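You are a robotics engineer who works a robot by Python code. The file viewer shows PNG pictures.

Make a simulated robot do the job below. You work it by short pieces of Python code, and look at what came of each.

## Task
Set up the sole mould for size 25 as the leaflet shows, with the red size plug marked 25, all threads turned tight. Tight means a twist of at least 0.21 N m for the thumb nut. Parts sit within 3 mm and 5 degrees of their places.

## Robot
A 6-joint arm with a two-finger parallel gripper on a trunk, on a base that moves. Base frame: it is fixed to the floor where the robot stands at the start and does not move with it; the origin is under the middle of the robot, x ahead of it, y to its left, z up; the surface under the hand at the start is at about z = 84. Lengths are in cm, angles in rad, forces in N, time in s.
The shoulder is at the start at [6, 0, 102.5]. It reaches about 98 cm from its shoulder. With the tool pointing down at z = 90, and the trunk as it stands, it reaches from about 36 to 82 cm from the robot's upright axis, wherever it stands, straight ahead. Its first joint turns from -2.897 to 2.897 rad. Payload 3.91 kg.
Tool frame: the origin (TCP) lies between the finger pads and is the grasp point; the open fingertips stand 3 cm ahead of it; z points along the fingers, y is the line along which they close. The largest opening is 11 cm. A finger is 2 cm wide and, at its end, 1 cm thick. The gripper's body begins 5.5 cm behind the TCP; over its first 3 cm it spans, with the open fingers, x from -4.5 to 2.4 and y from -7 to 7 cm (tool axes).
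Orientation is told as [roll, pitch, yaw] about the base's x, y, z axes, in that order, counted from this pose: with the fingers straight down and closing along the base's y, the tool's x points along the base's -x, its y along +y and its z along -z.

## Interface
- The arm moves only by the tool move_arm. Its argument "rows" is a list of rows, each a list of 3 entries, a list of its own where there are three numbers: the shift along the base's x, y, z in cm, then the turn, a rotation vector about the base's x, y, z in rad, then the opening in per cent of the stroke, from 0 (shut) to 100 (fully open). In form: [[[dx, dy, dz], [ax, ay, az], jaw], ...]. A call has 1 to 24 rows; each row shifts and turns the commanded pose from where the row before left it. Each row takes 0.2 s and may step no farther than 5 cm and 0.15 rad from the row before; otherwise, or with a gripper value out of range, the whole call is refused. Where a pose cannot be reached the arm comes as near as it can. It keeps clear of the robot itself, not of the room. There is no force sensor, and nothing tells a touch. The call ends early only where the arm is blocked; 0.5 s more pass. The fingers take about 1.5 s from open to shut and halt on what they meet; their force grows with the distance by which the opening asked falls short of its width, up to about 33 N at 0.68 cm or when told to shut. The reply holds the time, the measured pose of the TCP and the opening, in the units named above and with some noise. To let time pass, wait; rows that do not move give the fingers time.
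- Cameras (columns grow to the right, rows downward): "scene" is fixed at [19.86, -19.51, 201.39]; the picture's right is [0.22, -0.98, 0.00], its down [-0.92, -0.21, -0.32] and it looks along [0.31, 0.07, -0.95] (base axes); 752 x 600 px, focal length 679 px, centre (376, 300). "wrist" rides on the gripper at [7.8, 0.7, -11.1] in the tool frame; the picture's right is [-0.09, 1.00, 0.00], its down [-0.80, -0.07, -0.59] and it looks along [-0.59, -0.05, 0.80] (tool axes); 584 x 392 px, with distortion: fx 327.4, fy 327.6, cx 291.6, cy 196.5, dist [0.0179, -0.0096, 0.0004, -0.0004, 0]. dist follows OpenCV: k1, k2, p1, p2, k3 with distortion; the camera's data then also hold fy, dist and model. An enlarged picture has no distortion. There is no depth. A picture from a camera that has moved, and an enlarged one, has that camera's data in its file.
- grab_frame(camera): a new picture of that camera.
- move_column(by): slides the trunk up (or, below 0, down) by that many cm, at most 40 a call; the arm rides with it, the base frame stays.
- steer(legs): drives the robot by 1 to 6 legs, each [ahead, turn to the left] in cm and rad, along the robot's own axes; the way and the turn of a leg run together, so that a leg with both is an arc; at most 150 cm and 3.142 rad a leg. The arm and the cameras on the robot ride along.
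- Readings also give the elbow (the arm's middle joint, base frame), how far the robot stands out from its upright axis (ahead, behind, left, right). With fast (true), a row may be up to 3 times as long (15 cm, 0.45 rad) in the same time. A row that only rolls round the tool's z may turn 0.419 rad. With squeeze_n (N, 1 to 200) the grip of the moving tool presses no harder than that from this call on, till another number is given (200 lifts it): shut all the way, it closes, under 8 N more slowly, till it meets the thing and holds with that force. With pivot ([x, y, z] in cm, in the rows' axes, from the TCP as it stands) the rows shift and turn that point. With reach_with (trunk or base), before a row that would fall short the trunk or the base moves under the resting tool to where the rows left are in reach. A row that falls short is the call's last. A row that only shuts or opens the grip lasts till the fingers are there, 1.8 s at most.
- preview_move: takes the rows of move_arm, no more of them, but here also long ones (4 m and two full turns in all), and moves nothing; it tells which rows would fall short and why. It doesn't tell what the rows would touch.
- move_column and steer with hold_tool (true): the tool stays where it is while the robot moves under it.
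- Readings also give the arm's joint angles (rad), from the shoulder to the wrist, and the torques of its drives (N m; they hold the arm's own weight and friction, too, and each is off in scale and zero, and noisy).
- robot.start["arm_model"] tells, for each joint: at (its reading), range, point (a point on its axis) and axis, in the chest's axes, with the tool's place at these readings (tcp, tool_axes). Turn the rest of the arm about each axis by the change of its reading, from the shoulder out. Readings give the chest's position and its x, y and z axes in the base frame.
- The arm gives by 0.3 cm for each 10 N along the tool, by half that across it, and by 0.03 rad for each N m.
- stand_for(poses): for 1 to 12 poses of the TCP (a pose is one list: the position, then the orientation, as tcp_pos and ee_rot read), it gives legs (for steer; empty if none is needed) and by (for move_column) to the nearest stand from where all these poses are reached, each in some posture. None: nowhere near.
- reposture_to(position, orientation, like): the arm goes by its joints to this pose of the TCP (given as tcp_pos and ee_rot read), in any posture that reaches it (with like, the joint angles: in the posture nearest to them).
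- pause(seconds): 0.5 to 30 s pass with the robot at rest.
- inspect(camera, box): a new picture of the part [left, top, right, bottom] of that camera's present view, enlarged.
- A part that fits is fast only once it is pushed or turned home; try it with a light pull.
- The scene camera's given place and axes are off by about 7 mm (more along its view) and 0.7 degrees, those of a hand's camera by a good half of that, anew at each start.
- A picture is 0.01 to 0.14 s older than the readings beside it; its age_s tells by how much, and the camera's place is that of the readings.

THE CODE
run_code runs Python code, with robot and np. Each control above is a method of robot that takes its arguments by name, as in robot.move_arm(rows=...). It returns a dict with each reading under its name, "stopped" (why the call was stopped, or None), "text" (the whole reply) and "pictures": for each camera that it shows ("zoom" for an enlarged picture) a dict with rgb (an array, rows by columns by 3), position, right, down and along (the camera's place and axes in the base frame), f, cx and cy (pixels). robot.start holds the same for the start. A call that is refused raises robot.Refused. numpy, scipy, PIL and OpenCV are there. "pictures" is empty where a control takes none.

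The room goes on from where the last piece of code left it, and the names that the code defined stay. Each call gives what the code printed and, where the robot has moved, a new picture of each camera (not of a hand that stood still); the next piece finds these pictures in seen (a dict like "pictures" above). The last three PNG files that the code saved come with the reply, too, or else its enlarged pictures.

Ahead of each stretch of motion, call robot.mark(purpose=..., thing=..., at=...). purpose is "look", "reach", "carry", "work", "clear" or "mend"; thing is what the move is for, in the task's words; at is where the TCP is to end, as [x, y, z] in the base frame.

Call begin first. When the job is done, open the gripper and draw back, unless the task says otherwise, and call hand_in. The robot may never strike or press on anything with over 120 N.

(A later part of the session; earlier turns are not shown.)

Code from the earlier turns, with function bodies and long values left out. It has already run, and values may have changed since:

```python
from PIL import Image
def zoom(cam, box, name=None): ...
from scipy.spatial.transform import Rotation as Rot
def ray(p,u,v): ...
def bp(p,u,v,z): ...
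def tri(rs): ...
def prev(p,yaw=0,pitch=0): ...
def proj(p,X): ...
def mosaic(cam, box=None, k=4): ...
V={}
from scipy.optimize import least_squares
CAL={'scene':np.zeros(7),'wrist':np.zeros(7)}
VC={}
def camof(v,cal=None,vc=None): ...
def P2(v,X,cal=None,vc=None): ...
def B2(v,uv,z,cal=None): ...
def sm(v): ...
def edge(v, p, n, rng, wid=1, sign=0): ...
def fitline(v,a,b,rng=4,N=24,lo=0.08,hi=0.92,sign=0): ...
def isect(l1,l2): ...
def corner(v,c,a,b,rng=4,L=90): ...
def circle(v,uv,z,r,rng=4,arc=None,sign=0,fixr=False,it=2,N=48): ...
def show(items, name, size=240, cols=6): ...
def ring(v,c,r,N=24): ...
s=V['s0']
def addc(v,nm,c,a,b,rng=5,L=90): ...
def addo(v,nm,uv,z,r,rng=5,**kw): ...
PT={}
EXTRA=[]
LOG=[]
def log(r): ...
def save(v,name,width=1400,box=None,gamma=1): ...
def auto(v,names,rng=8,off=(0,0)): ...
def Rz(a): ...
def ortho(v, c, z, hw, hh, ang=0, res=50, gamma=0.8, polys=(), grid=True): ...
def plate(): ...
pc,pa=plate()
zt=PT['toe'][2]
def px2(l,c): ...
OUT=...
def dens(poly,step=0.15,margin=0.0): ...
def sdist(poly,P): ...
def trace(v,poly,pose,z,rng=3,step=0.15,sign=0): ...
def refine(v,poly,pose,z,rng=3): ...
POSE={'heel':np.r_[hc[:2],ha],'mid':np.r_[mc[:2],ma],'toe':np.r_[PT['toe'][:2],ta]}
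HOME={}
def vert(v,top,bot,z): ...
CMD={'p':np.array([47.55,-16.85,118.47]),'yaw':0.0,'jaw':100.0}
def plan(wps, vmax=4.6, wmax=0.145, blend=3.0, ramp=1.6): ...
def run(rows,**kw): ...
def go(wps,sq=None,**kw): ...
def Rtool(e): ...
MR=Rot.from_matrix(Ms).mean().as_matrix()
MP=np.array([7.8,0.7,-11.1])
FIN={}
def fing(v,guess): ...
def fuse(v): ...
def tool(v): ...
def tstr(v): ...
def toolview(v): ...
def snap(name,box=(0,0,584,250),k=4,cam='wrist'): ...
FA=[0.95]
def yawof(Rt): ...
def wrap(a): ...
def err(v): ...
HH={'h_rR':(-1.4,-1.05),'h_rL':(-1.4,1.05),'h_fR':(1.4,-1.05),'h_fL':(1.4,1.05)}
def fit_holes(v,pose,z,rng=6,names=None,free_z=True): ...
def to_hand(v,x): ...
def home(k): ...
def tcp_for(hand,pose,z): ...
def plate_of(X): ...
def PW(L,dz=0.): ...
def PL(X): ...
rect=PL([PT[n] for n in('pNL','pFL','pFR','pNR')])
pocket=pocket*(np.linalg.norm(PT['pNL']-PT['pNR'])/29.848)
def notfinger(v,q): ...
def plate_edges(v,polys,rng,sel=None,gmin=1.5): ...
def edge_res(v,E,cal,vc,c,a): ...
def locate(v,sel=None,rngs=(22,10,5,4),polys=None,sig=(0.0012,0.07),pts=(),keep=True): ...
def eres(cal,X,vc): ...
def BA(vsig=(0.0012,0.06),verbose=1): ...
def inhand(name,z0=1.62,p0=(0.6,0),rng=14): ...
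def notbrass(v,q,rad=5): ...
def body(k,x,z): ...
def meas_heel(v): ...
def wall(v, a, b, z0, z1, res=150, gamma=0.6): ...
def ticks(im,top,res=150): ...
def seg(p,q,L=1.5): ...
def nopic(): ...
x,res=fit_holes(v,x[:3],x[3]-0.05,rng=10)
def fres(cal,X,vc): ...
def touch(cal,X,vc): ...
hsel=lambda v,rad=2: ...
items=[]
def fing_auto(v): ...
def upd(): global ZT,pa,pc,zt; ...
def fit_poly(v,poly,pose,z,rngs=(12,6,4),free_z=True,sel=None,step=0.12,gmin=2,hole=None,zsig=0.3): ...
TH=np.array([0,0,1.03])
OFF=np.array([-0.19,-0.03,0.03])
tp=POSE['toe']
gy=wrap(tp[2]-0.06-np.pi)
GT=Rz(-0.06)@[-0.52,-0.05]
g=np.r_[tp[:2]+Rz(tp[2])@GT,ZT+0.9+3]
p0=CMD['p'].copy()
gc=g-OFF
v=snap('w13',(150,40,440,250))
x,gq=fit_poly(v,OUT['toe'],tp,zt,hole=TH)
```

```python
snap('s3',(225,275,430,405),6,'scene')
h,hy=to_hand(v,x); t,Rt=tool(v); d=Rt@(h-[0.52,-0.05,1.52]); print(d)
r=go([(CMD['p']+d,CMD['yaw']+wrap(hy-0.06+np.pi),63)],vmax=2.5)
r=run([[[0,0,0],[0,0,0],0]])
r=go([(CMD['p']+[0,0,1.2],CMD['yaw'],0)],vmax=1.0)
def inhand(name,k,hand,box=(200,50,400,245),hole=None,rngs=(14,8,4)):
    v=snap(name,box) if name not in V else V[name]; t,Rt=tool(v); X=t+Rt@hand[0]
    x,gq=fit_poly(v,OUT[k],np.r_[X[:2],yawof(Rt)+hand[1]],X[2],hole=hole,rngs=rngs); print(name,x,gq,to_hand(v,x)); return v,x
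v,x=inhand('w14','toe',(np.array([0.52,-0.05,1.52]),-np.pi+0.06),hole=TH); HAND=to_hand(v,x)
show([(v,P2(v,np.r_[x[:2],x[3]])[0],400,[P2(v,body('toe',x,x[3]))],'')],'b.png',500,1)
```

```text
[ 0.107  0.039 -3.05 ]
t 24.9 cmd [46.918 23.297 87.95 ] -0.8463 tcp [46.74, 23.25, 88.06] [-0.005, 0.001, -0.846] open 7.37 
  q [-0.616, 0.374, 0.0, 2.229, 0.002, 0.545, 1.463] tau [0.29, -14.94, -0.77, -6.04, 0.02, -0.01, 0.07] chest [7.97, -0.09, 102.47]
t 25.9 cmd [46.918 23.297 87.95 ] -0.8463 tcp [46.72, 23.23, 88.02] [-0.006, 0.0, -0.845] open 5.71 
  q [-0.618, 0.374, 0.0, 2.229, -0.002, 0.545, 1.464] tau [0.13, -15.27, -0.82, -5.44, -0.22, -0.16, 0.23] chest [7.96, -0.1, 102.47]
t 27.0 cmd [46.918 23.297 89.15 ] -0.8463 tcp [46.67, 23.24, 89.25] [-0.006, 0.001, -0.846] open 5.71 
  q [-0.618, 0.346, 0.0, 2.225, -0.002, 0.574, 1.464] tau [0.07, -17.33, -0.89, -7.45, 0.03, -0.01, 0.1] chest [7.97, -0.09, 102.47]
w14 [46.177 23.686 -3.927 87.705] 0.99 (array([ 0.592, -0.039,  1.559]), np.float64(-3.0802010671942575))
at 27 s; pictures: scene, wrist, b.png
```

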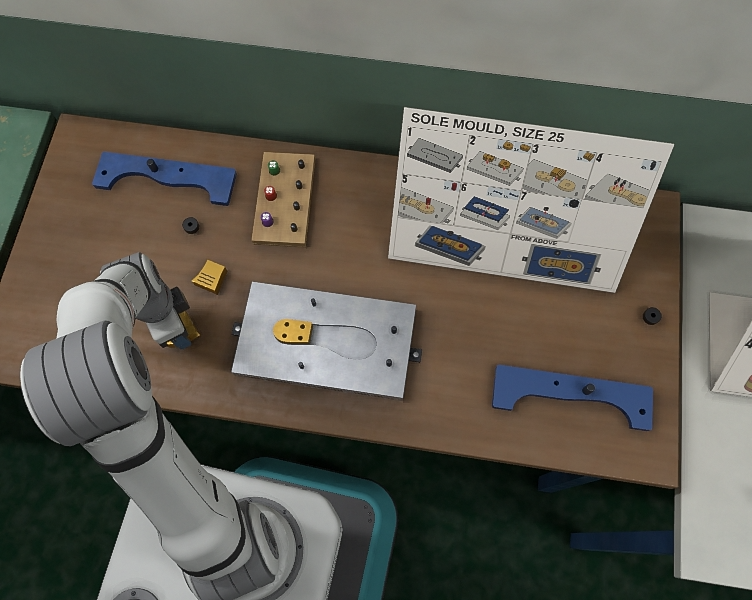

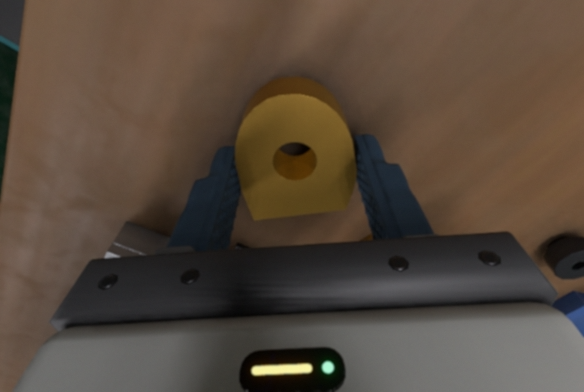

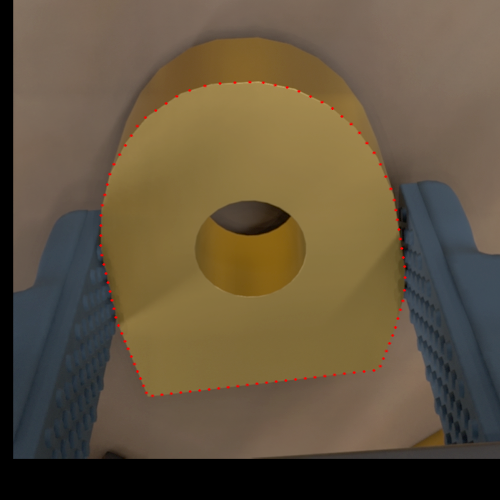

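```python
tp,yw=tcp_for(HAND,home('toe'),pc[2]+1.6); print(tp,yw)
robot.mark(purpose="carry",thing="toe insert",at=[float(a) for a in tp])
p0=CMD['p'].copy(); y0=CMD['yaw']; c=tp-OFF
r=go([((p0[0],p0[1],94.8),y0+0.15,0),((c[0],c[1],94.8),yw-0.08,0),((c[0],c[1],c[2]+1.2),yw,0)],vmax=3.5,wmax=0.135)
v=snap('w15')
tsel=lambda v,rad=3:(lambda P,q:((P[:,0]>6.0)|(np.abs(P[:,1])>8)|(P[:,0]>14))&notbrass(v,q,rad))
locate(v,sel=tsel(v),rngs=(16,10,6,4),polys=[(pocket,0.15),(rect,0.5)])
def meas(name,k,hole=None):
    v,x=inhand(name,k,HAND,hole=hole,rngs=(6,4)); print('local',PL(x[:2]),round(wrap(x[2]-pa),4),'home',HOME[k],'top over plate',round(x[3]-pc[2],3)); return x
x=meas('w15','toe',TH)
show([(v,np.array([1180,560]),430,[P2(v,PW(dens(pocket,0.2)[0])),P2(v,body('toe',x,x[3]-2.4))],'')],'a.png',800,1)
```

```text
[50.762 -8.047 90.191] 1.5709426271683462
t 31.4 cmd [50.952 -8.017 91.361] 1.5709 tcp [50.59, -8.06, 91.54] [-0.005, -0.004, 1.571] open 5.71 
  q [0.218, 0.246, 0.0, 2.293, 0.007, 0.599, -1.794] tau [0.32, -14.64, -0.76, -7.47, 0.05, -0.05, 0.12] chest [7.96, -0.12, 102.48]
w15 edges 100 of 104 rms 0.0128 vc [-0.837  2.455 -0.488] [-0.014  0.051  0.066] tcp [50.549 -8.022 91.555] rot [-0.004 -0.003  1.57 ]
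w15 [50.591 -8.566 -1.511 89.964] 0.89 (array([ 0.548, -0.036,  1.59 ]), np.float64(-3.0803289633470596))
local [[ 5.672 -0.312]] -0.0078 home [ 5.759 -0.107 -0.006] top over plate 2.932
at 31 s; pictures: scene, wrist, a.png
```

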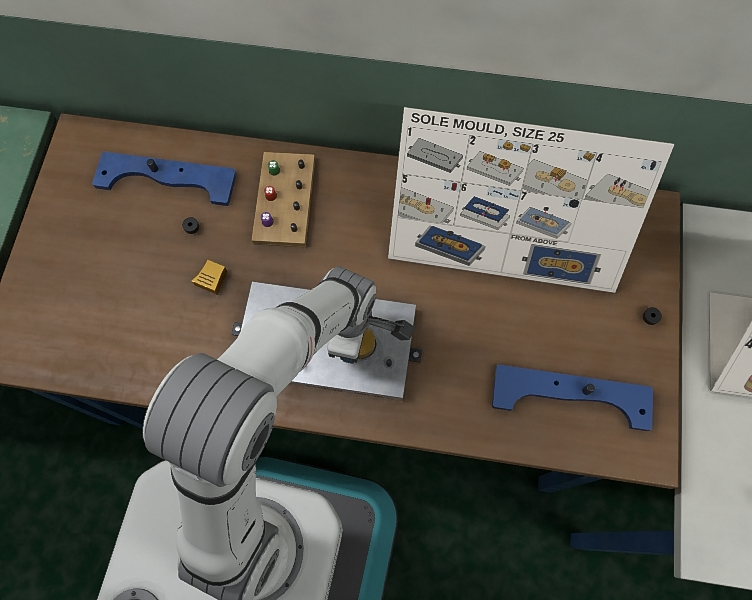

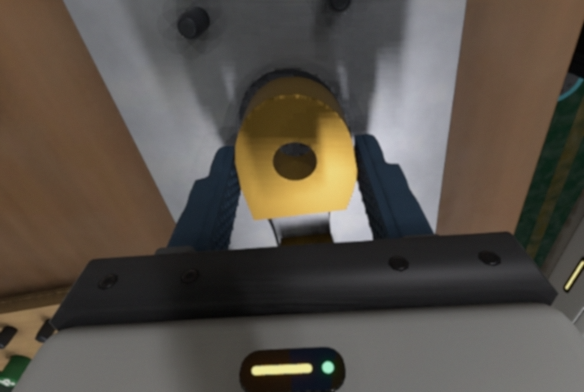

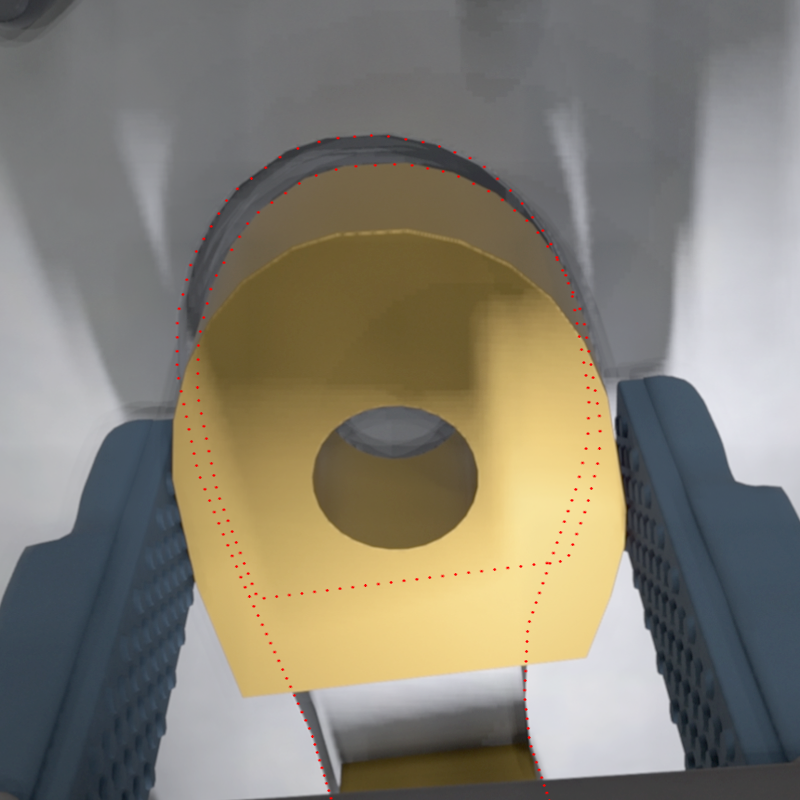

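```python
d=home('toe')-x[:3]; d[:2]-=Rz(pa)@[0.02,0]
r=go([(CMD['p']+[d[0],d[1],-0.38],CMD['yaw']+wrap(d[2]),0)],vmax=0.5)
v=snap('w16'); locate(v,sel=tsel(v,2),rngs=(16,10,6,4),polys=[(pocket,0.15),(rect,0.5)])
x=meas('w16','toe',TH)
show([(v,np.array([1180,560]),430,[P2(v,PW(dens(pocket,0.2)[0])),P2(v,body('toe',x,x[3]-2.4))],'')],'a.png',600,1)
```

```text
t 32.3 cmd [51.16  -8.07  90.981] 1.5723 tcp [50.72, -8.11, 91.06] [-0.004, -0.004, 1.569] open 5.71 
  q [0.216, 0.26, 0.0, 2.29, 0.005, 0.588, -1.791] tau [-0.05, -15.84, -0.8, -7.71, 0.02, 0.07, 0.08] chest [8.0, -0.11, 102.47]
w16 edges 91 of 99 rms 0.0137 vc [-0.264 -8.569 -0.002] [-0.163 -0.161 -0.002] tcp [50.699 -8.251 91.057] rot [-0.013 -0.003  1.568]
w16 [50.769 -8.795 -1.51  89.47 ] 0.89 (array([ 0.549, -0.051,  1.587]), np.float64(-3.0780295125414234))
local [[ 5.913 -0.149]] -0.0071 home [ 5.759 -0.107 -0.006] top over plate 2.438
at 32 s; pictures: scene, wrist, a.png
```

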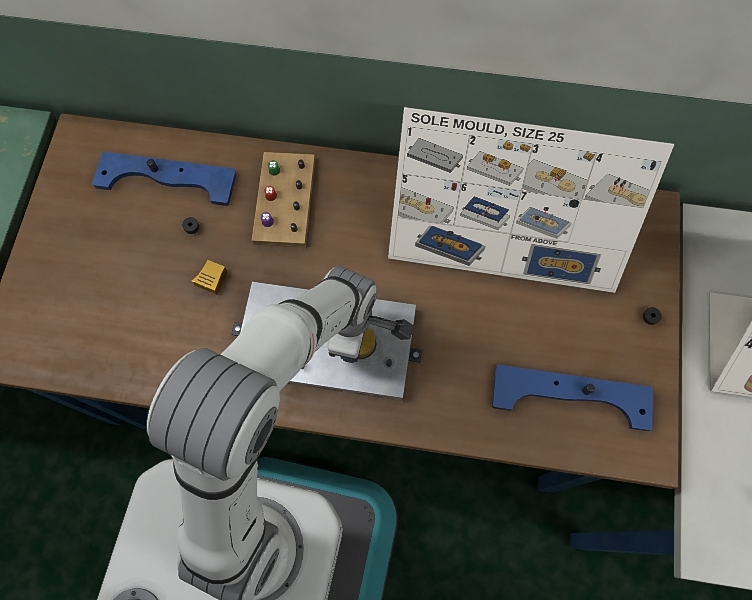

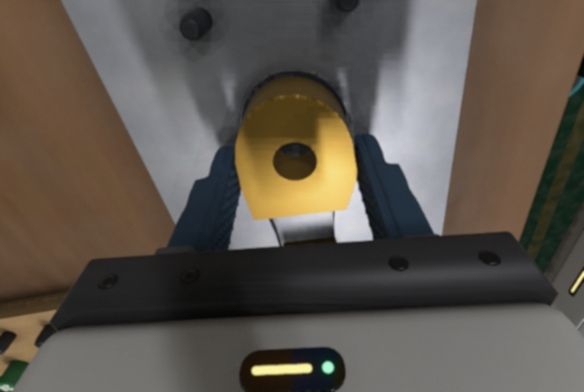

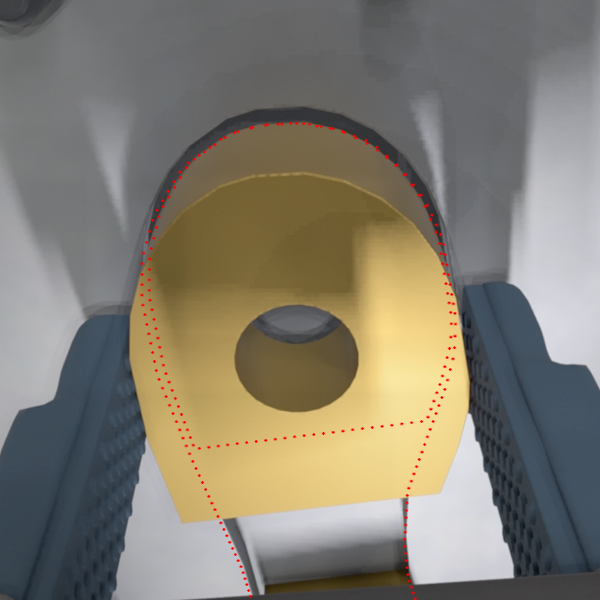

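```python
def plate_edges(v,polys,rng,sel=None,gmin=1.5):
    Ps=[];Ns=[];Qs=[]
    for pl in polys:
        poly,step=pl[:2]; sign=pl[2] if len(pl)>2 else 0
        P,N,q,g=trace(v,poly,np.r_[pc[:2],pa],pc[2],rng,step,sign)
        k=notfinger(v,q)&(g>gmin)
        if v['cam']=='wrist': k&=((q[:,1]-v['cy'])/v['f']<(246-196.5)/327.4-0.062*(q[:,0]-v['cx'])/v['f']-0.02)
        if sel is not None: k&=sel(P,q)
        Ps.append(P[k]);Ns.append(N[k]);Qs.append(q[k])
    return np.vstack(Ps),np.vstack(Ns),np.vstack(Qs)
VC['w16']=np.zeros(6); locate(v,sel=tsel(v,2),rngs=(14,8,5,4),polys=[(pocket,0.15,1),(rect,0.5)])
x=meas('w16','toe',TH)
show([(v,np.array([1180,560]),430,[P2(v,PW(dens(pocket,0.2)[0])),P2(v,body('toe',x,x[3]-2.4))],'')],'a.png',700,1)
```

```text
w16 edges 92 of 103 rms 0.0115 vc [-0.076 -1.565  0.122] [-0.039  0.099  0.012] tcp [50.745 -7.99  91.067] rot [-0.006 -0.003  1.568]
w16 [50.795 -8.533 -1.511 89.478] 0.91 (array([ 0.549, -0.042,  1.588]), np.float64(-3.079359750168644))
local [[ 5.654 -0.106]] -0.0083 home [ 5.759 -0.107 -0.006] top over plate 2.446
at 32 s; pictures: a.png
```

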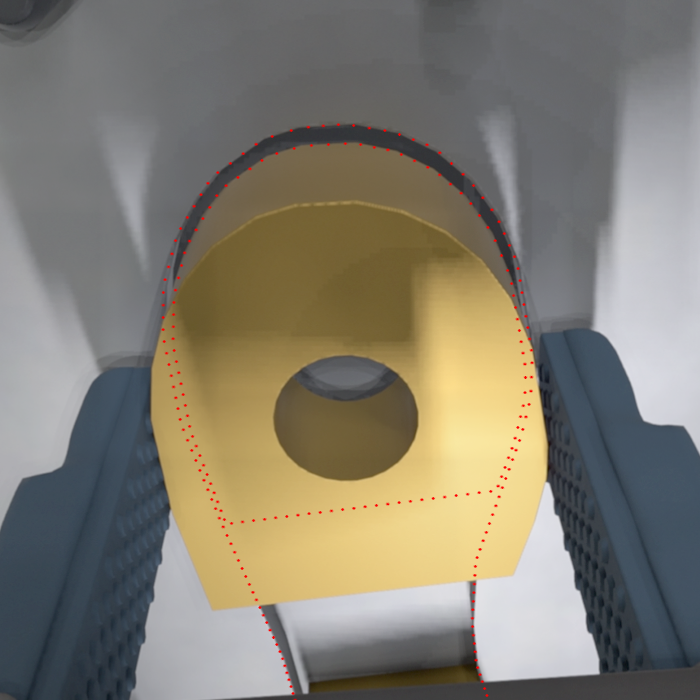

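```python
d=home('toe')-x[:3]
r=go([(CMD['p']+[d[0]*0.8,d[1]*0.8,-0.35],CMD['yaw']+wrap(d[2]),0),(CMD['p']+[d[0],d[1],-1.3],CMD['yaw']+wrap(d[2]),0)],vmax=0.45,blend=0.1)
v=snap('w17'); locate(v,sel=tsel(v,2),rngs=(14,8,5,4),polys=[(pocket,0.15,1),(rect,0.5)],keep=False)
x=meas('w17','toe',TH)
show([(v,np.array([1180,560]),430,[P2(v,PW(dens(pocket,0.3)[0]))],'')],'a.png',600,1)
```

```text
t 33.4 cmd [51.165 -8.175 89.681] 1.5742 tcp [50.92, -8.24, 90.24] [-0.005, -0.003, 1.571] open 5.71 
  q [0.22, 0.281, 0.0, 2.293, 0.007, 0.562, -1.796] tau [-0.02, -11.38, -0.75, -5.29, -0.12, -0.66, 0.28] chest [7.92, -0.09, 102.5]
w17 edges 93 of 99 rms 0.009 vc [-0.29  -0.458 -0.179] [-0.074  0.121  0.06 ] tcp [50.81  -8.063 90.258] rot [-0.006 -0.003  1.569]
w17 [50.859 -8.622 -1.51  88.682] 0.91 (array([ 0.564, -0.04 ,  1.575]), np.float64(-3.0788511073878273))
local [[ 5.747 -0.048]] -0.0068 home [ 5.759 -0.107 -0.006] top over plate 1.65
at 33 s; pictures: scene, wrist, a.png
```

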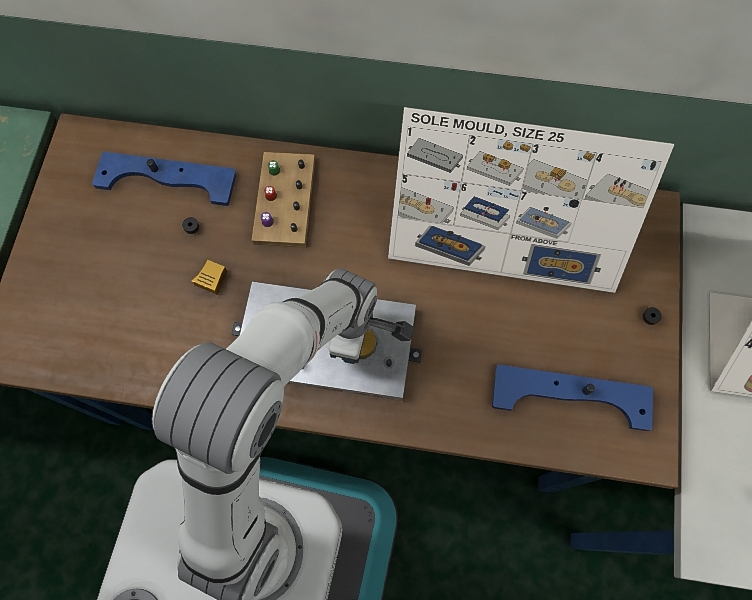

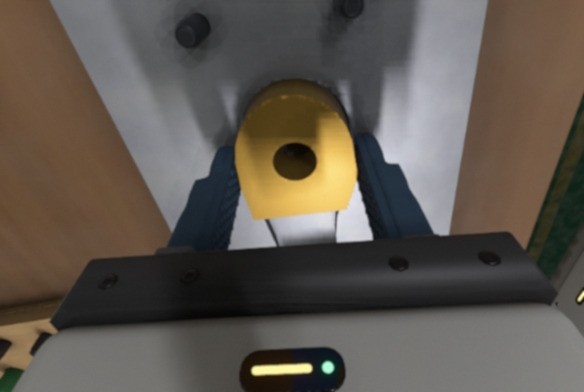

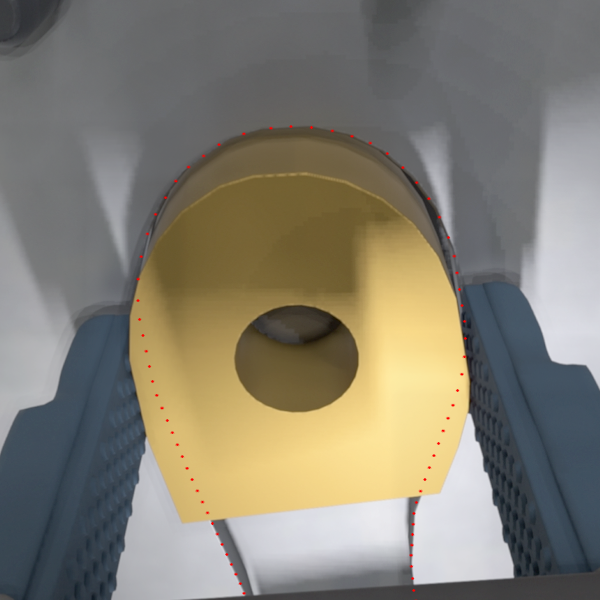

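```python
robot.mark(purpose="clear",thing="toe insert",at=[50.8,-8.06,94.5])
r=run([[[0,0,0.45],[0,0,0],0],[[0,0,0],[0,0,0],64]])
mp=POSE['mid']; gy=wrap(mp[2]+np.pi); GM=np.array([-0.8,0.04]); g=np.r_[mp[:2]+Rz(mp[2])@GM,ZT+0.95+3]; print(g,gy)
OFF=np.array([-0.25,0.0,0.06])
robot.mark(purpose="reach",thing="middle insert",at=[float(a) for a in g])
p0=CMD['p'].copy(); gc=g-OFF
r=go([((p0[0],p0[1],94.5),CMD['yaw']-0.03,64),((gc[0]-0.1,gc[1]-0.5,94.5),gy+0.05,54),((gc[0],gc[1],91),gy,54)])
v=snap('w18',(150,40,440,250))
x,gq=fit_poly(v,OUT['mid'],mp,zt); print(x,gq,tstr(v)); print(to_hand(v,x))
s4=snap('s4',(225,275,430,405),6,'scene')
xh,_=fit_holes(s4,home('heel'),pc[2]+1.6,free_z=False); xt,gq=fit_poly(s4,OUT['toe'],home('toe'),pc[2]+1.6,free_z=False,hole=TH,rngs=(6,4,3))
print('heel',PL(xh[:2]),xh[2]-pa,'toe',PL(xt[:2]),xt[2]-pa,gq)
show([(v,P2(v,np.r_[x[:2],zt])[0],400,[P2(v,body('mid',x,x[3]))],'')],'b.png',500,1)
save(s4,'a.png',1000)
```

```text
t 34.1 cmd [51.165 -8.175 90.131] 1.5742 tcp [50.96, -8.23, 90.21] [0.002, -0.002, 1.571] open 7.08 
  q [0.218, 0.284, 0.0, 2.29, 0.002, 0.571, -1.789] tau [-0.29, -13.54, -0.84, -6.28, -0.1, 0.17, 0.15] chest [7.96, -0.1, 102.47]
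[58.597 20.508 87.982] -0.18896890945398725
t 37.9 cmd [58.847 20.508 91.   ] -0.189 tcp [58.52, 20.44, 91.05] [-0.006, 0.002, -0.195] open 5.88 
  q [-0.431, 0.473, 0.0, 1.93, -0.007, 0.745, 0.63] tau [0.14, -19.27, -0.83, -6.91, 0.02, 0.06, 0.04] chest [7.97, -0.1, 102.47]
[57.734 20.681 -3.333 86.602] 0.8 tcp [58.553 20.423 91.095] rot [-0.008  0.002 -0.196]
(array([0.844, 0.13 , 4.493]), np.float64(-3.1375740533286107))
heel [[-5.439 -0.057]] -0.0018257300728379278 toe [[ 5.755 -0.029]] -0.00637802352396144 0.98
a.png scale 0.8130081300813008
at 38 s; pictures: scene, wrist, b.png, a.png
```

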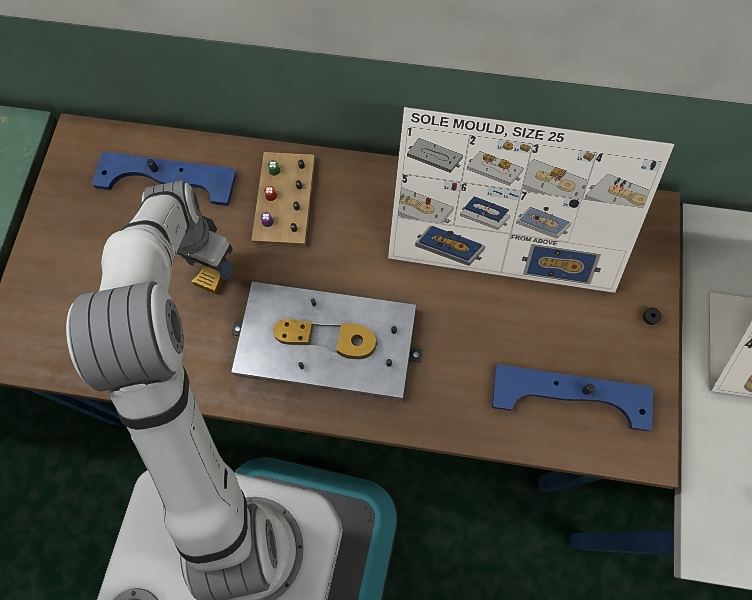

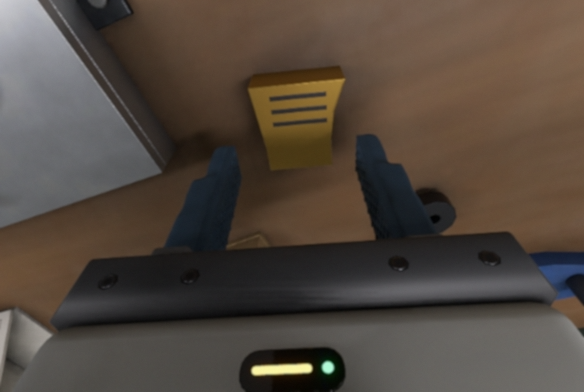

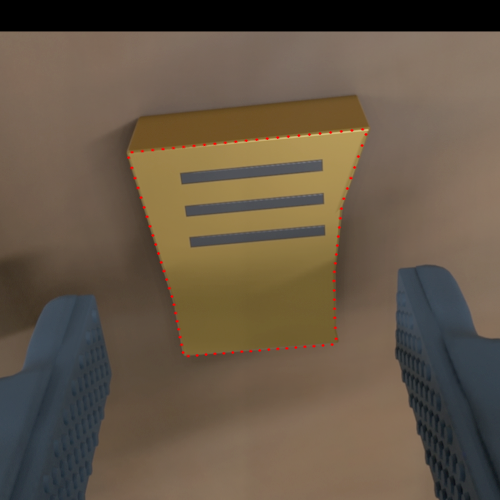

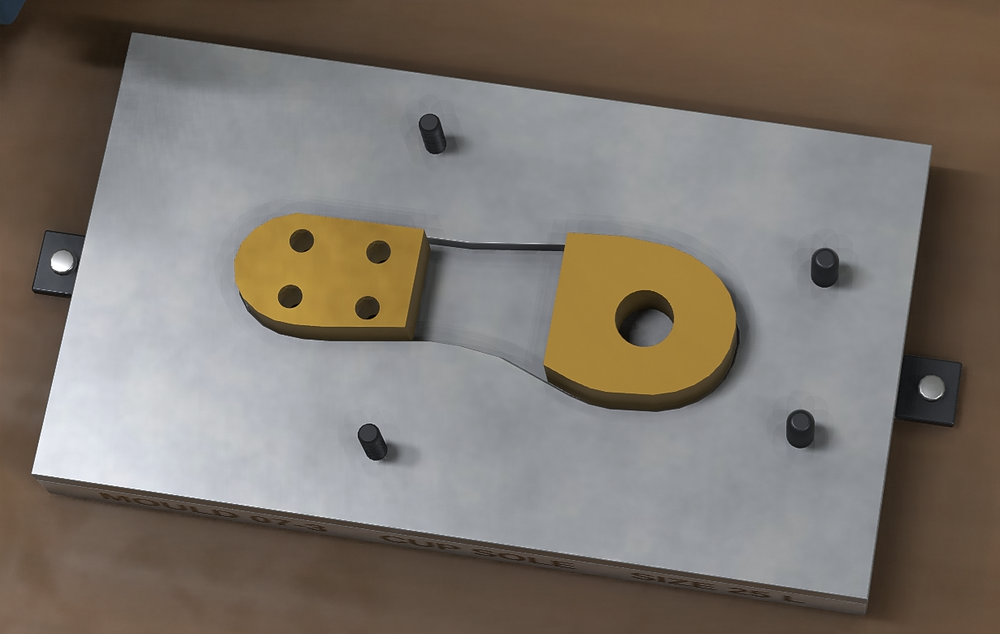

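```python
POSE['heel']=xh[:3]; POSE['toe']=xt[:3]
x,gq=fit_poly(v,OUT['mid'],x[:3],zt+0.04,free_z=False,rngs=(6,4)); 
OUT['mid_old']=OUT['mid'].copy(); OUT['mid']=refine(v,OUT['mid'],x[:3],x[3],rng=4); print(np.round(OUT['mid'],3).tolist())
x,gq=fit_poly(v,OUT['mid'],x[:3],x[3],rngs=(4,4)); print(x,gq)
h,hy=to_hand(v,x); t,Rt=tool(v); d=Rt@(h-[0.8,0.04,1.55]); print(h,d)
r=go([(CMD['p']+d,CMD['yaw']+wrap(hy+np.pi),48)],vmax=2.5)
r=run([[[0,0,0],[0,0,0],0]])
r=go([(CMD['p']+[0,0,1.2],CMD['yaw'],0)],vmax=1.0)
v,x=inhand('w19','mid',(np.array([0.8,0.04,1.55]),-np.pi)); HAND=to_hand(v,x)
show([(v,P2(v,np.r_[x[:2],x[3]])[0],400,[P2(v,body('mid',x,x[3])),P2(v,body('mid',x,x[3]-2.4))],'')],'b.png',600,1)
```

```text
[[-2.455, 1.797], [-1.051, 1.823], [2.404, 2.249], [2.414, -2.561], [0.761, -1.966], [-0.685, -1.812], [-1.838, -1.786], [-2.414, -1.834]]
[57.776 20.658 -3.331 86.483] 1.0
[0.798 0.116 4.613] [ 0.006  0.052 -3.063]
t 39.0 cmd [58.853 20.559 87.937] -0.1827 tcp [58.64, 20.58, 87.95] [-0.006, 0.0, -0.19] open 5.3 
  q [-0.433, 0.525, 0.0, 1.946, -0.009, 0.672, 0.63] tau [-0.05, -19.66, -0.77, -6.62, 0.03, 0.03, 0.08] chest [7.98, -0.1, 102.48]
t 39.9 cmd [58.853 20.559 87.937] -0.1827 tcp [58.67, 20.55, 87.93] [0.001, 0.002, -0.183] open 3.89 
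  q [-0.429, 0.525, 0.0, 1.946, 0.002, 0.67, 0.611] tau [0.06, -20.52, -0.74, -7.27, -0.07, -0.12, 0.15] chest [7.98, -0.09, 102.47]
t 40.9 cmd [58.853 20.559 89.137] -0.1827 tcp [58.69, 20.47, 89.13] [0.001, 0.002, -0.183] open 3.89 
  q [-0.429, 0.504, 0.0, 1.943, 0.0, 0.696, 0.613] tau [0.05, -21.48, -0.76, -8.25, 0.03, 0.19, 0.12] chest [7.99, -0.09, 102.47]
w19 [57.811 20.671 -3.332 87.584] 0.95 (array([0.843, 0.038, 1.558]), np.float64(3.1352651833626286))
at 41 s; pictures: scene, wrist, b.png
```

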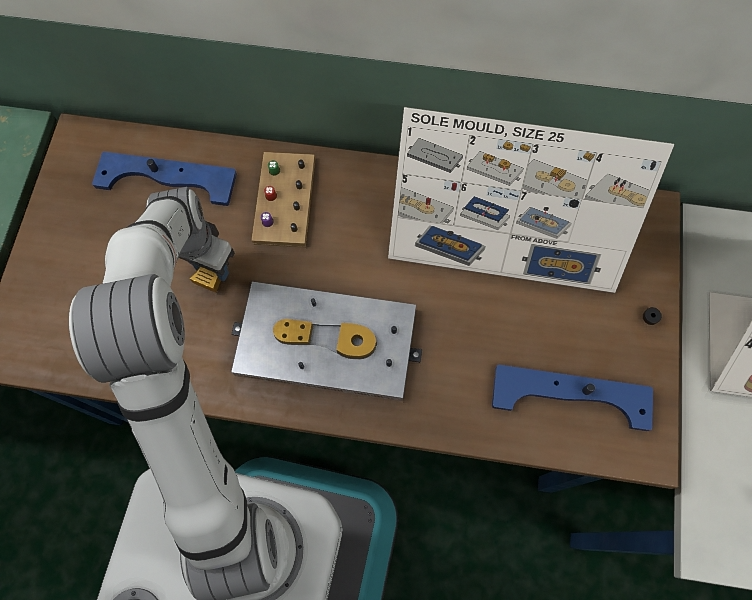

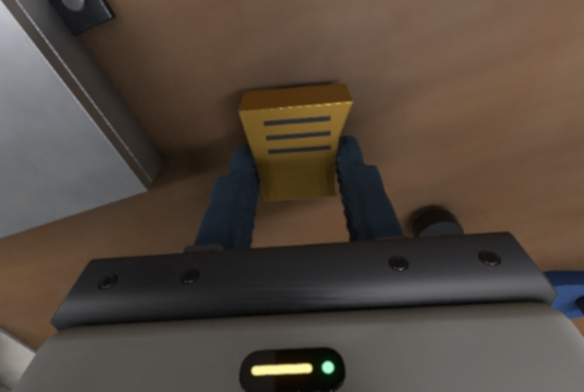

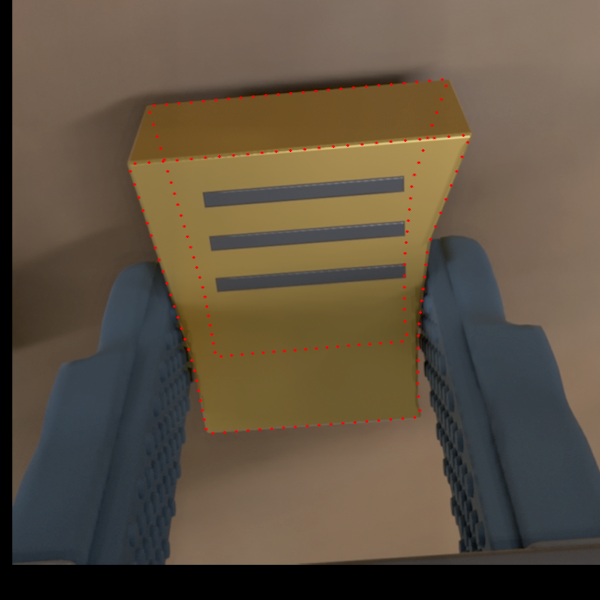

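```python
P,N=dens(OUT['mid'],0.1); P=P[np.abs(N[:,0])<0.9]
u0=((-5.439+2.86)+(5.755-3.25))/2-(OUT['mid'][:,0].min()+OUT['mid'][:,0].max())/2
f=lambda x:sdist(pocket,P@Rz(-0.003).T+[u0,x[0]])-x[1]
s_=least_squares(f,[0.32,0.1],jac=lambda x:np.array([(f(x+e*2e-3)-f(x-e*2e-3))/4e-3 for e in np.eye(2)]).T); print(u0,s_.x,np.std(s_.fun)); HOME['mid']=np.array([u0,s_.x[0],-0.003])
tp,yw=tcp_for(HAND,home('mid'),pc[2]+1.6); yw=wrap(yw); print(tp,yw)
robot.mark(purpose="carry",thing="middle insert",at=[float(a) for a in tp])
OFF=np.array([-0.3,0.04,0.1])
p0=CMD['p'].copy(); y0=CMD['yaw']; c=tp-OFF
r=go([((p0[0],p0[1],94.8),y0+0.15,0),((c[0],c[1],94.8),yw-0.05,0),((c[0],c[1],c[2]+2.8),yw,0)],vmax=3.5,wmax=0.135,blend=2)
v=snap('w20'); save(v,'a.png',1164)
```

```text
-0.016793230129484638 [0.334 0.126] 0.010778828748389915
[50.827 -2.003 90.19 ] 1.642069136473296
t 44.5 cmd [51.127 -2.043 92.89 ] 1.6421 tcp [51.07, -2.08, 92.82] [0.004, 0.0, 1.634] open 3.89 
  q [0.056, 0.211, 0.0, 2.29, -0.002, 0.646, -1.691] tau [0.08, -14.71, -0.8, -7.85, -0.06, 0.1, 0.15] chest [7.98, -0.1, 102.47]
a.png scale 0.49978531558608846
at 45 s; pictures: scene, wrist, a.png
```

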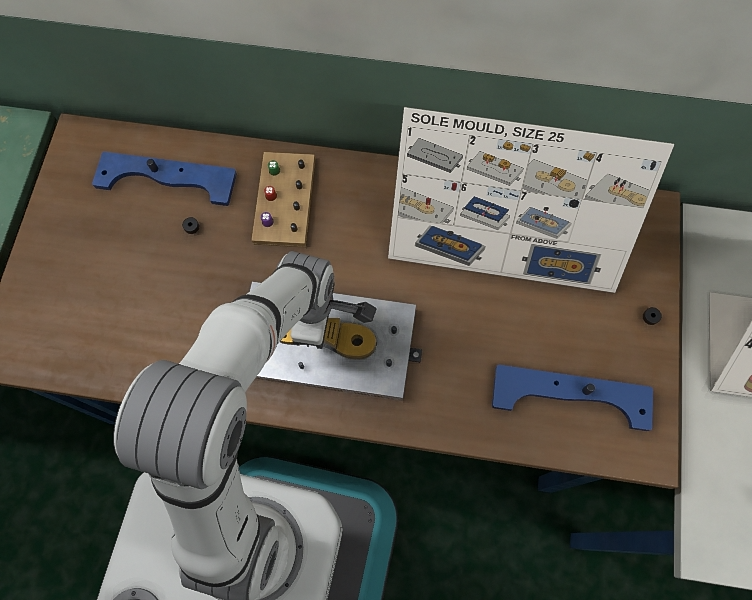

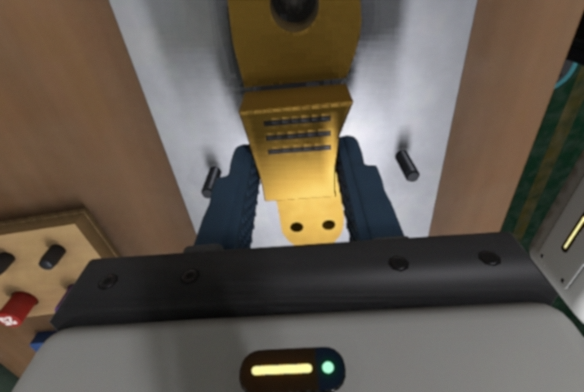

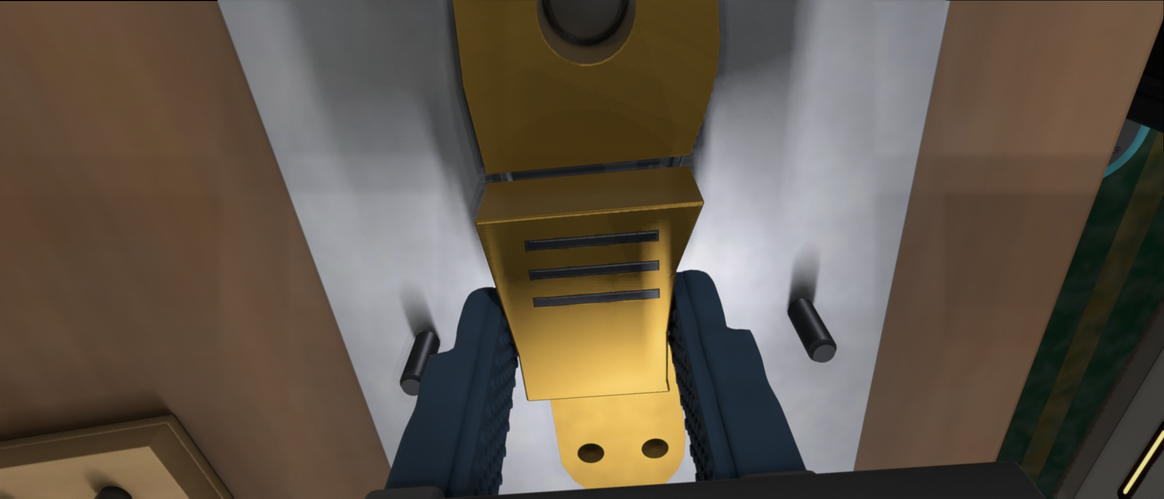

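```python
def circ(c,r,N=24):
    th=-np.linspace(0,2*np.pi,N,endpoint=False); return np.array(c[:2])+r*np.c_[np.cos(th),np.sin(th)]
def loc(k,L): return PL(np.atleast_2d(L)@Rz(POSE[k][2]).T+POSE[k][:2])
def locate2(v,feats,rngs=(16,8,5,4),sig=(0.0015,0.08),reset=True):
    # feats: (poly in plate coords, step, sign, dz, selector)
    if reset: VC[v['name']]=np.zeros(6)
    x=VC[v['name']]
    for rng in rngs:
        Ps=[];Ns=[];Qs=[];Zs=[];Is=[]
        for i,(poly,step,sign,dz,sel) in enumerate(feats):
            P,N,q,g=trace(v,poly,np.r_[pc[:2],pa],pc[2]+dz,rng*v['f']/1310,step,sign)
            k=notfinger(v,q)&(g>1.5)&((q[:,1]-v['cy'])/v['f']<(246-196.5)/327.4-0.062*(q[:,0]-v['cx'])/v['f']-0.015)
            if sel is not None: k&=sel(P,q)
            Ps.append(P[k]);Ns.append(N[k]);Qs.append(q[k]);Zs.append(np.full(k.sum(),pc[2]+dz));Is.append(np.full(k.sum(),i))
        P,N,q,Z,I=map(np.concatenate,(Ps,Ns,Qs,Zs,Is))
        def res(x):
            pos,R,f=camof(v,None,x); d=np.c_[(q[:,0]-v['cx'])/f,(q[:,1]-v['cy'])/f,np.ones(len(q))]@R.T
            X=pos+d*((Z-pos[2])/d[:,2])[:,None]; return ((PL(X)-P)*N).sum(1)
        f=lambda x:np.r_[res(x)/0.02,x/np.repeat(sig,3)]
        x=least_squares(f,x,loss='cauchy',f_scale=1.0+rng/5,x_scale=np.repeat(sig,3)).x; VC[v['name']]=x
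    r=res(x); k=np.abs(r)<0.04
    print(v['name'],'inl',[f"{(k&(I==i)).sum()}/{(I==i).sum()}:{np.median(r[I==i]) if (I==i).any() else 0:.3f}" for i in range(len(feats))],'rms',r[k].std().round(4),'vc',x[:3]*1000,x[3:],tstr(v))
    return q[k]
def Fmid(): return [(rect,0.5,0,0,None),(loc('toe',OUT['toe']),0.15,0,1.6,lambda P,q:P[:,0]>2.9),(loc('toe',OUT['toe'][[17,0]]),0.15,0,1.6,lambda P,q:np.abs(P[:,1])<2),(circ(loc('toe',[0,0])[0],1.03,40),9,0,1.6,None)]+[(circ(loc('heel',HH[n])[0],.435),9,0,1.6,None) for n in('h_rR','h_rL')]
q=locate2(v,Fmid(),rngs=(8,6,4))
x=meas('w20','mid')
show([(v,np.array([1180,500]),500,[q,P2(v,body('mid',x,x[3]))],'')],'a.png',900,1)
```

```text
w20 inl ['58/58:-0.002', '37/37:0.008', '52/52:0.000', '21/21:0.013', '24/24:0.001', '24/24:-0.000'] rms 0.0058 vc [0.238 2.37  1.46 ] [-0.06   0.063  0.06 ] tcp [50.969 -2.006 92.94 ] rot [ 0.006 -0.     1.636]
w20 [50.973 -2.722  4.765 91.196] 0.82 (array([0.715, 0.031, 1.744]), np.float64(3.129173737037176))
local [[-0.132  0.467]] -0.0155 home [-0.017  0.334 -0.003] top over plate 4.164
at 45 s; pictures: a.png
```

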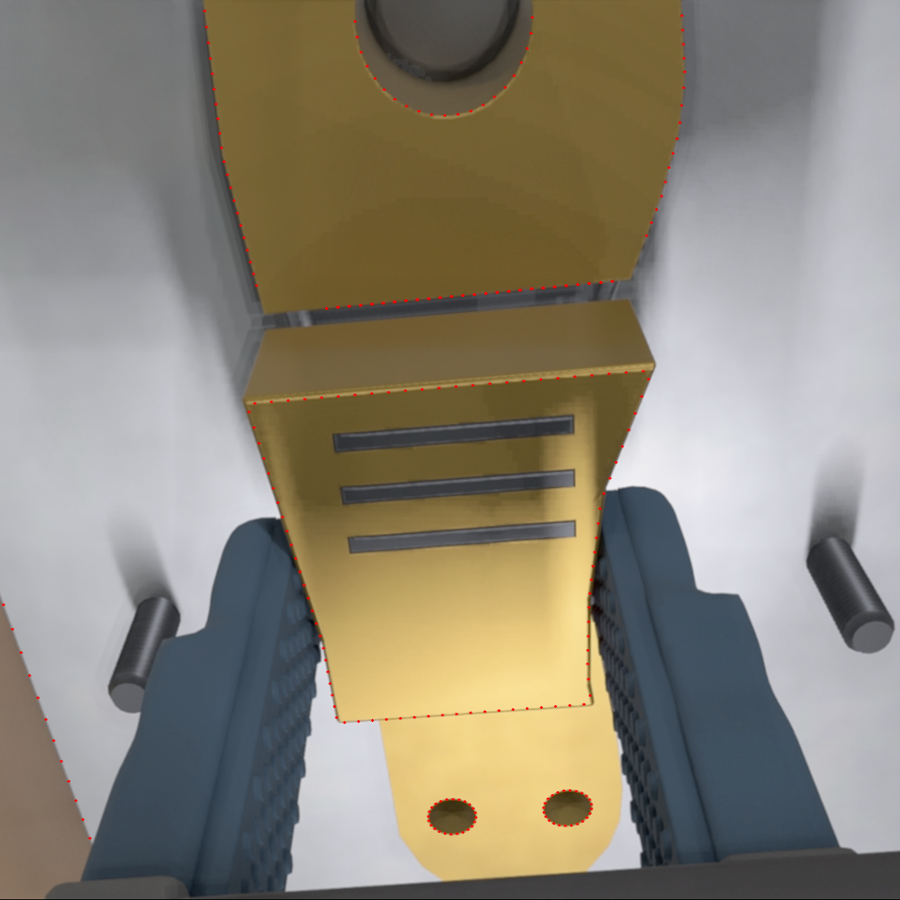

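```python
def held(v,hand=None):
    hand=hand or HAND; t,Rt=tool(v); X=t+Rt@hand[0]; x=np.r_[X[:2],yawof(Rt)+hand[1],X[2]]
    print('held local',PL(x[:2]),round(wrap(x[2]-pa),4),'top over plate',round(x[3]-pc[2],3)); return x
x=held(v); d=home('mid')-x[:3]; d[2]=wrap(d[2]); print(d)
r=go([(CMD['p']+[d[0],d[1],-0.25],CMD['yaw']+d[2],0),(CMD['p']+[d[0],d[1],-1.75],CMD['yaw']+d[2],0)],vmax=0.5,blend=0.1)
v=snap('w21'); q=locate2(v,Fmid(),rngs=(12,8,6,4)); x=held(v)
show([(v,np.array([1180,500]),500,[q,P2(v,body('mid',x,x[3]))],'')],'a.png',700,1)
```

```text
held local [[-0.004  0.46 ]] -0.0095 top over plate 4.35
[-0.127  0.004  0.006]
t 45.8 cmd [51.    -2.039 91.14 ] 1.6485 tcp [50.75, -2.08, 91.15] [-0.003, -0.001, 1.644] open 3.89 
  q [0.059, 0.241, 0.0, 2.314, 0.005, 0.583, -1.709] tau [0.29, -14.17, -0.76, -7.57, -0.05, -0.03, 0.08] chest [7.97, -0.1, 102.47]
w21 inl ['55/55:-0.003', '40/40:0.009', '50/52:0.000', '25/25:0.016', '0/0:0.000', '0/0:0.000'] rms 0.0078 vc [1.026 1.842 0.789] [0.02  0.066 0.05 ] tcp [50.7   -2.085 91.227] rot [-0.003 -0.003  1.644]
held local [[0.052 0.207]] -0.0012 top over plate 2.634
at 46 s; pictures: scene, wrist, a.png
```

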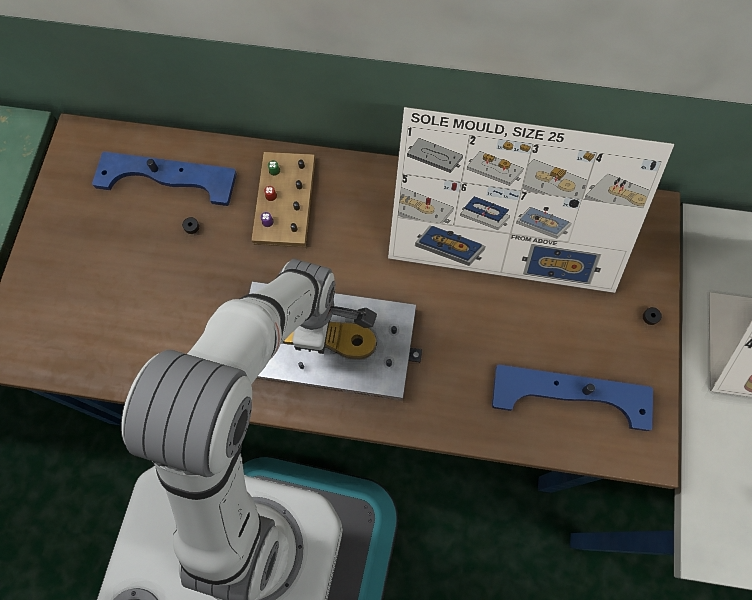

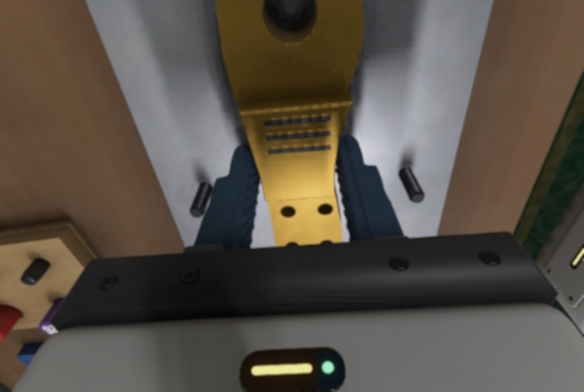

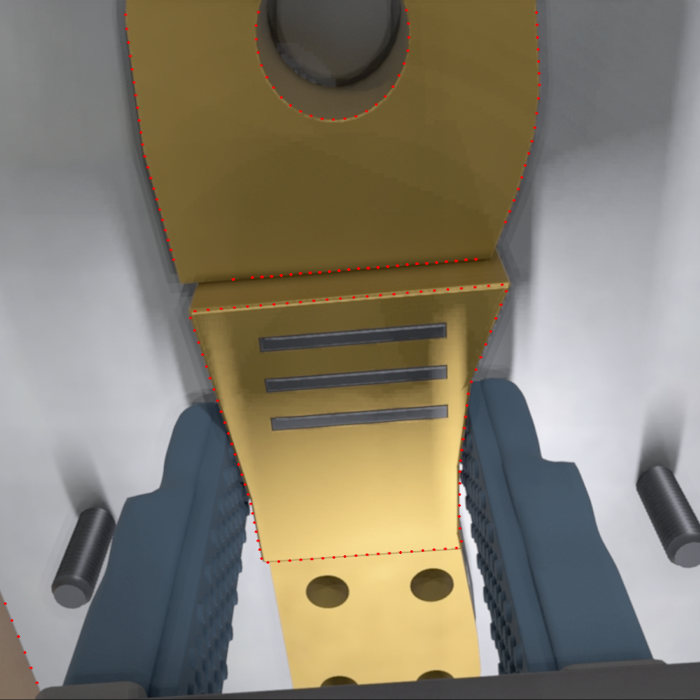

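```python
d=home('mid')-x[:3]; d[2]=wrap(d[2]); print(d)
r=go([(CMD['p']+[d[0]*0.85,d[1]*0.6,-0.1],CMD['yaw'],0),(CMD['p']+[d[0]*0.85,d[1]*0.6,-1.4],CMD['yaw'],0)],vmax=0.4,blend=0.08)
v=snap('w22'); q=locate2(v,Fmid()+[(circ(loc('heel',HH[n])[0],.435),9,0,1.6,None) for n in('h_fR','h_fL')],rngs=(12,8,6,4)); x=held(v)
show([(v,np.array([1180,500]),500,[q,P2(v,body('mid',x,x[3]))],'')],'a.png',700,1)
```

```text
[ 0.122  0.077 -0.002]
t 46.9 cmd [51.104 -1.992 89.74 ] 1.6485 tcp [50.8, -1.97, 90.16] [-0.001, -0.001, 1.644] open 3.89 
  q [0.058, 0.267, 0.0, 2.316, 0.005, 0.555, -1.705] tau [0.12, -10.73, -0.83, -5.38, 0.01, -0.23, 0.01] chest [7.93, -0.11, 102.5]
w22 inl ['25/51:0.034', '38/42:-0.008', '52/52:0.000', '13/14:-0.014', '0/0:0.000', '0/0:0.000', '20/24:0.009', '22/24:0.010'] rms 0.0189 vc [24.877  1.514 -0.326] [ 0.039 -0.476 -0.066] tcp [50.82  -2.243 90.29 ] rot [-0.002 -0.027  1.643]
held local [[0.181 0.315]] -0.0021 top over plate 1.678
at 47 s; pictures: scene, wrist, a.png
```

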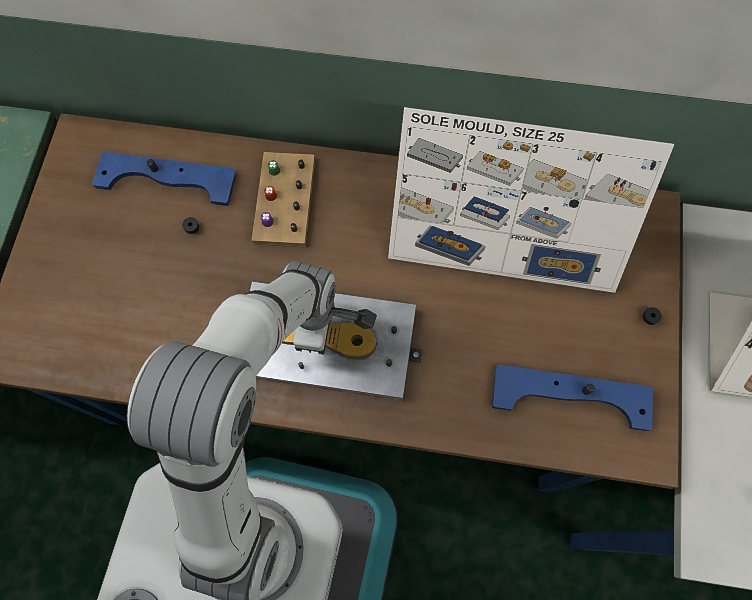

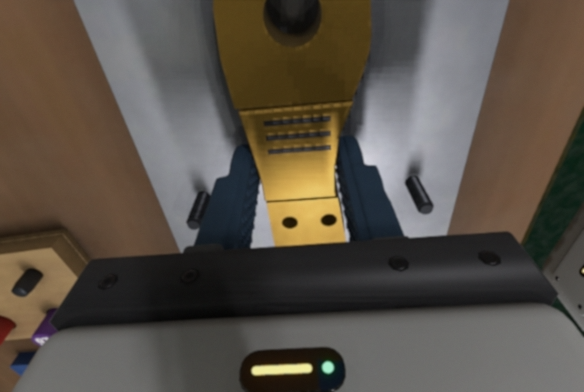

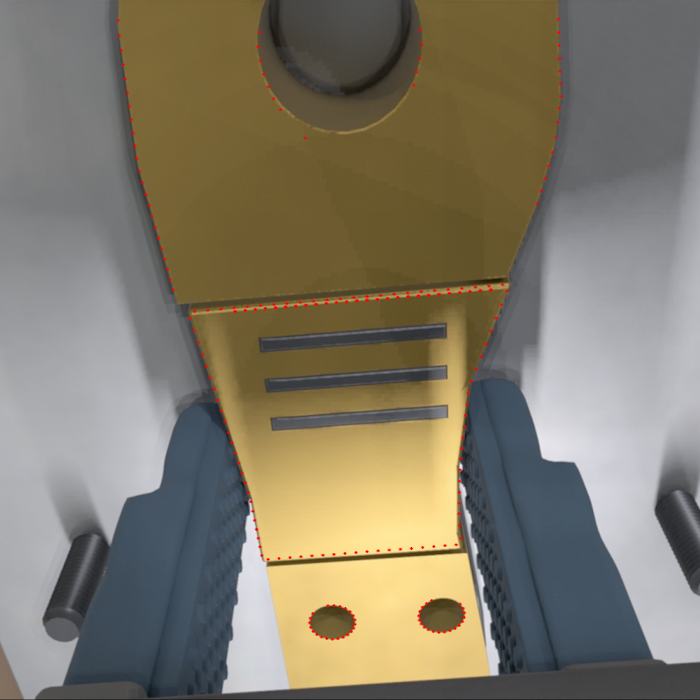

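```python
save(V['w5b'],'a.png',800,gamma=0.7)
save(V['w2'],'b.png',900,box=(720,660,1420,1000),gamma=0.7)
p=robot.inspect(camera='scene',box=[635,150,665,180])['pictures']['zoom']; Image.fromarray(p['rgb']).resize((376,300)).save('c.png')
print(V['w5b']['rgb'].shape)
```

```text
a.png scale 0.9815950920245399
b.png scale 1.2857142857142858
(879, 815, 3)
at 47 s; pictures: a.png, b.png, c.png
```

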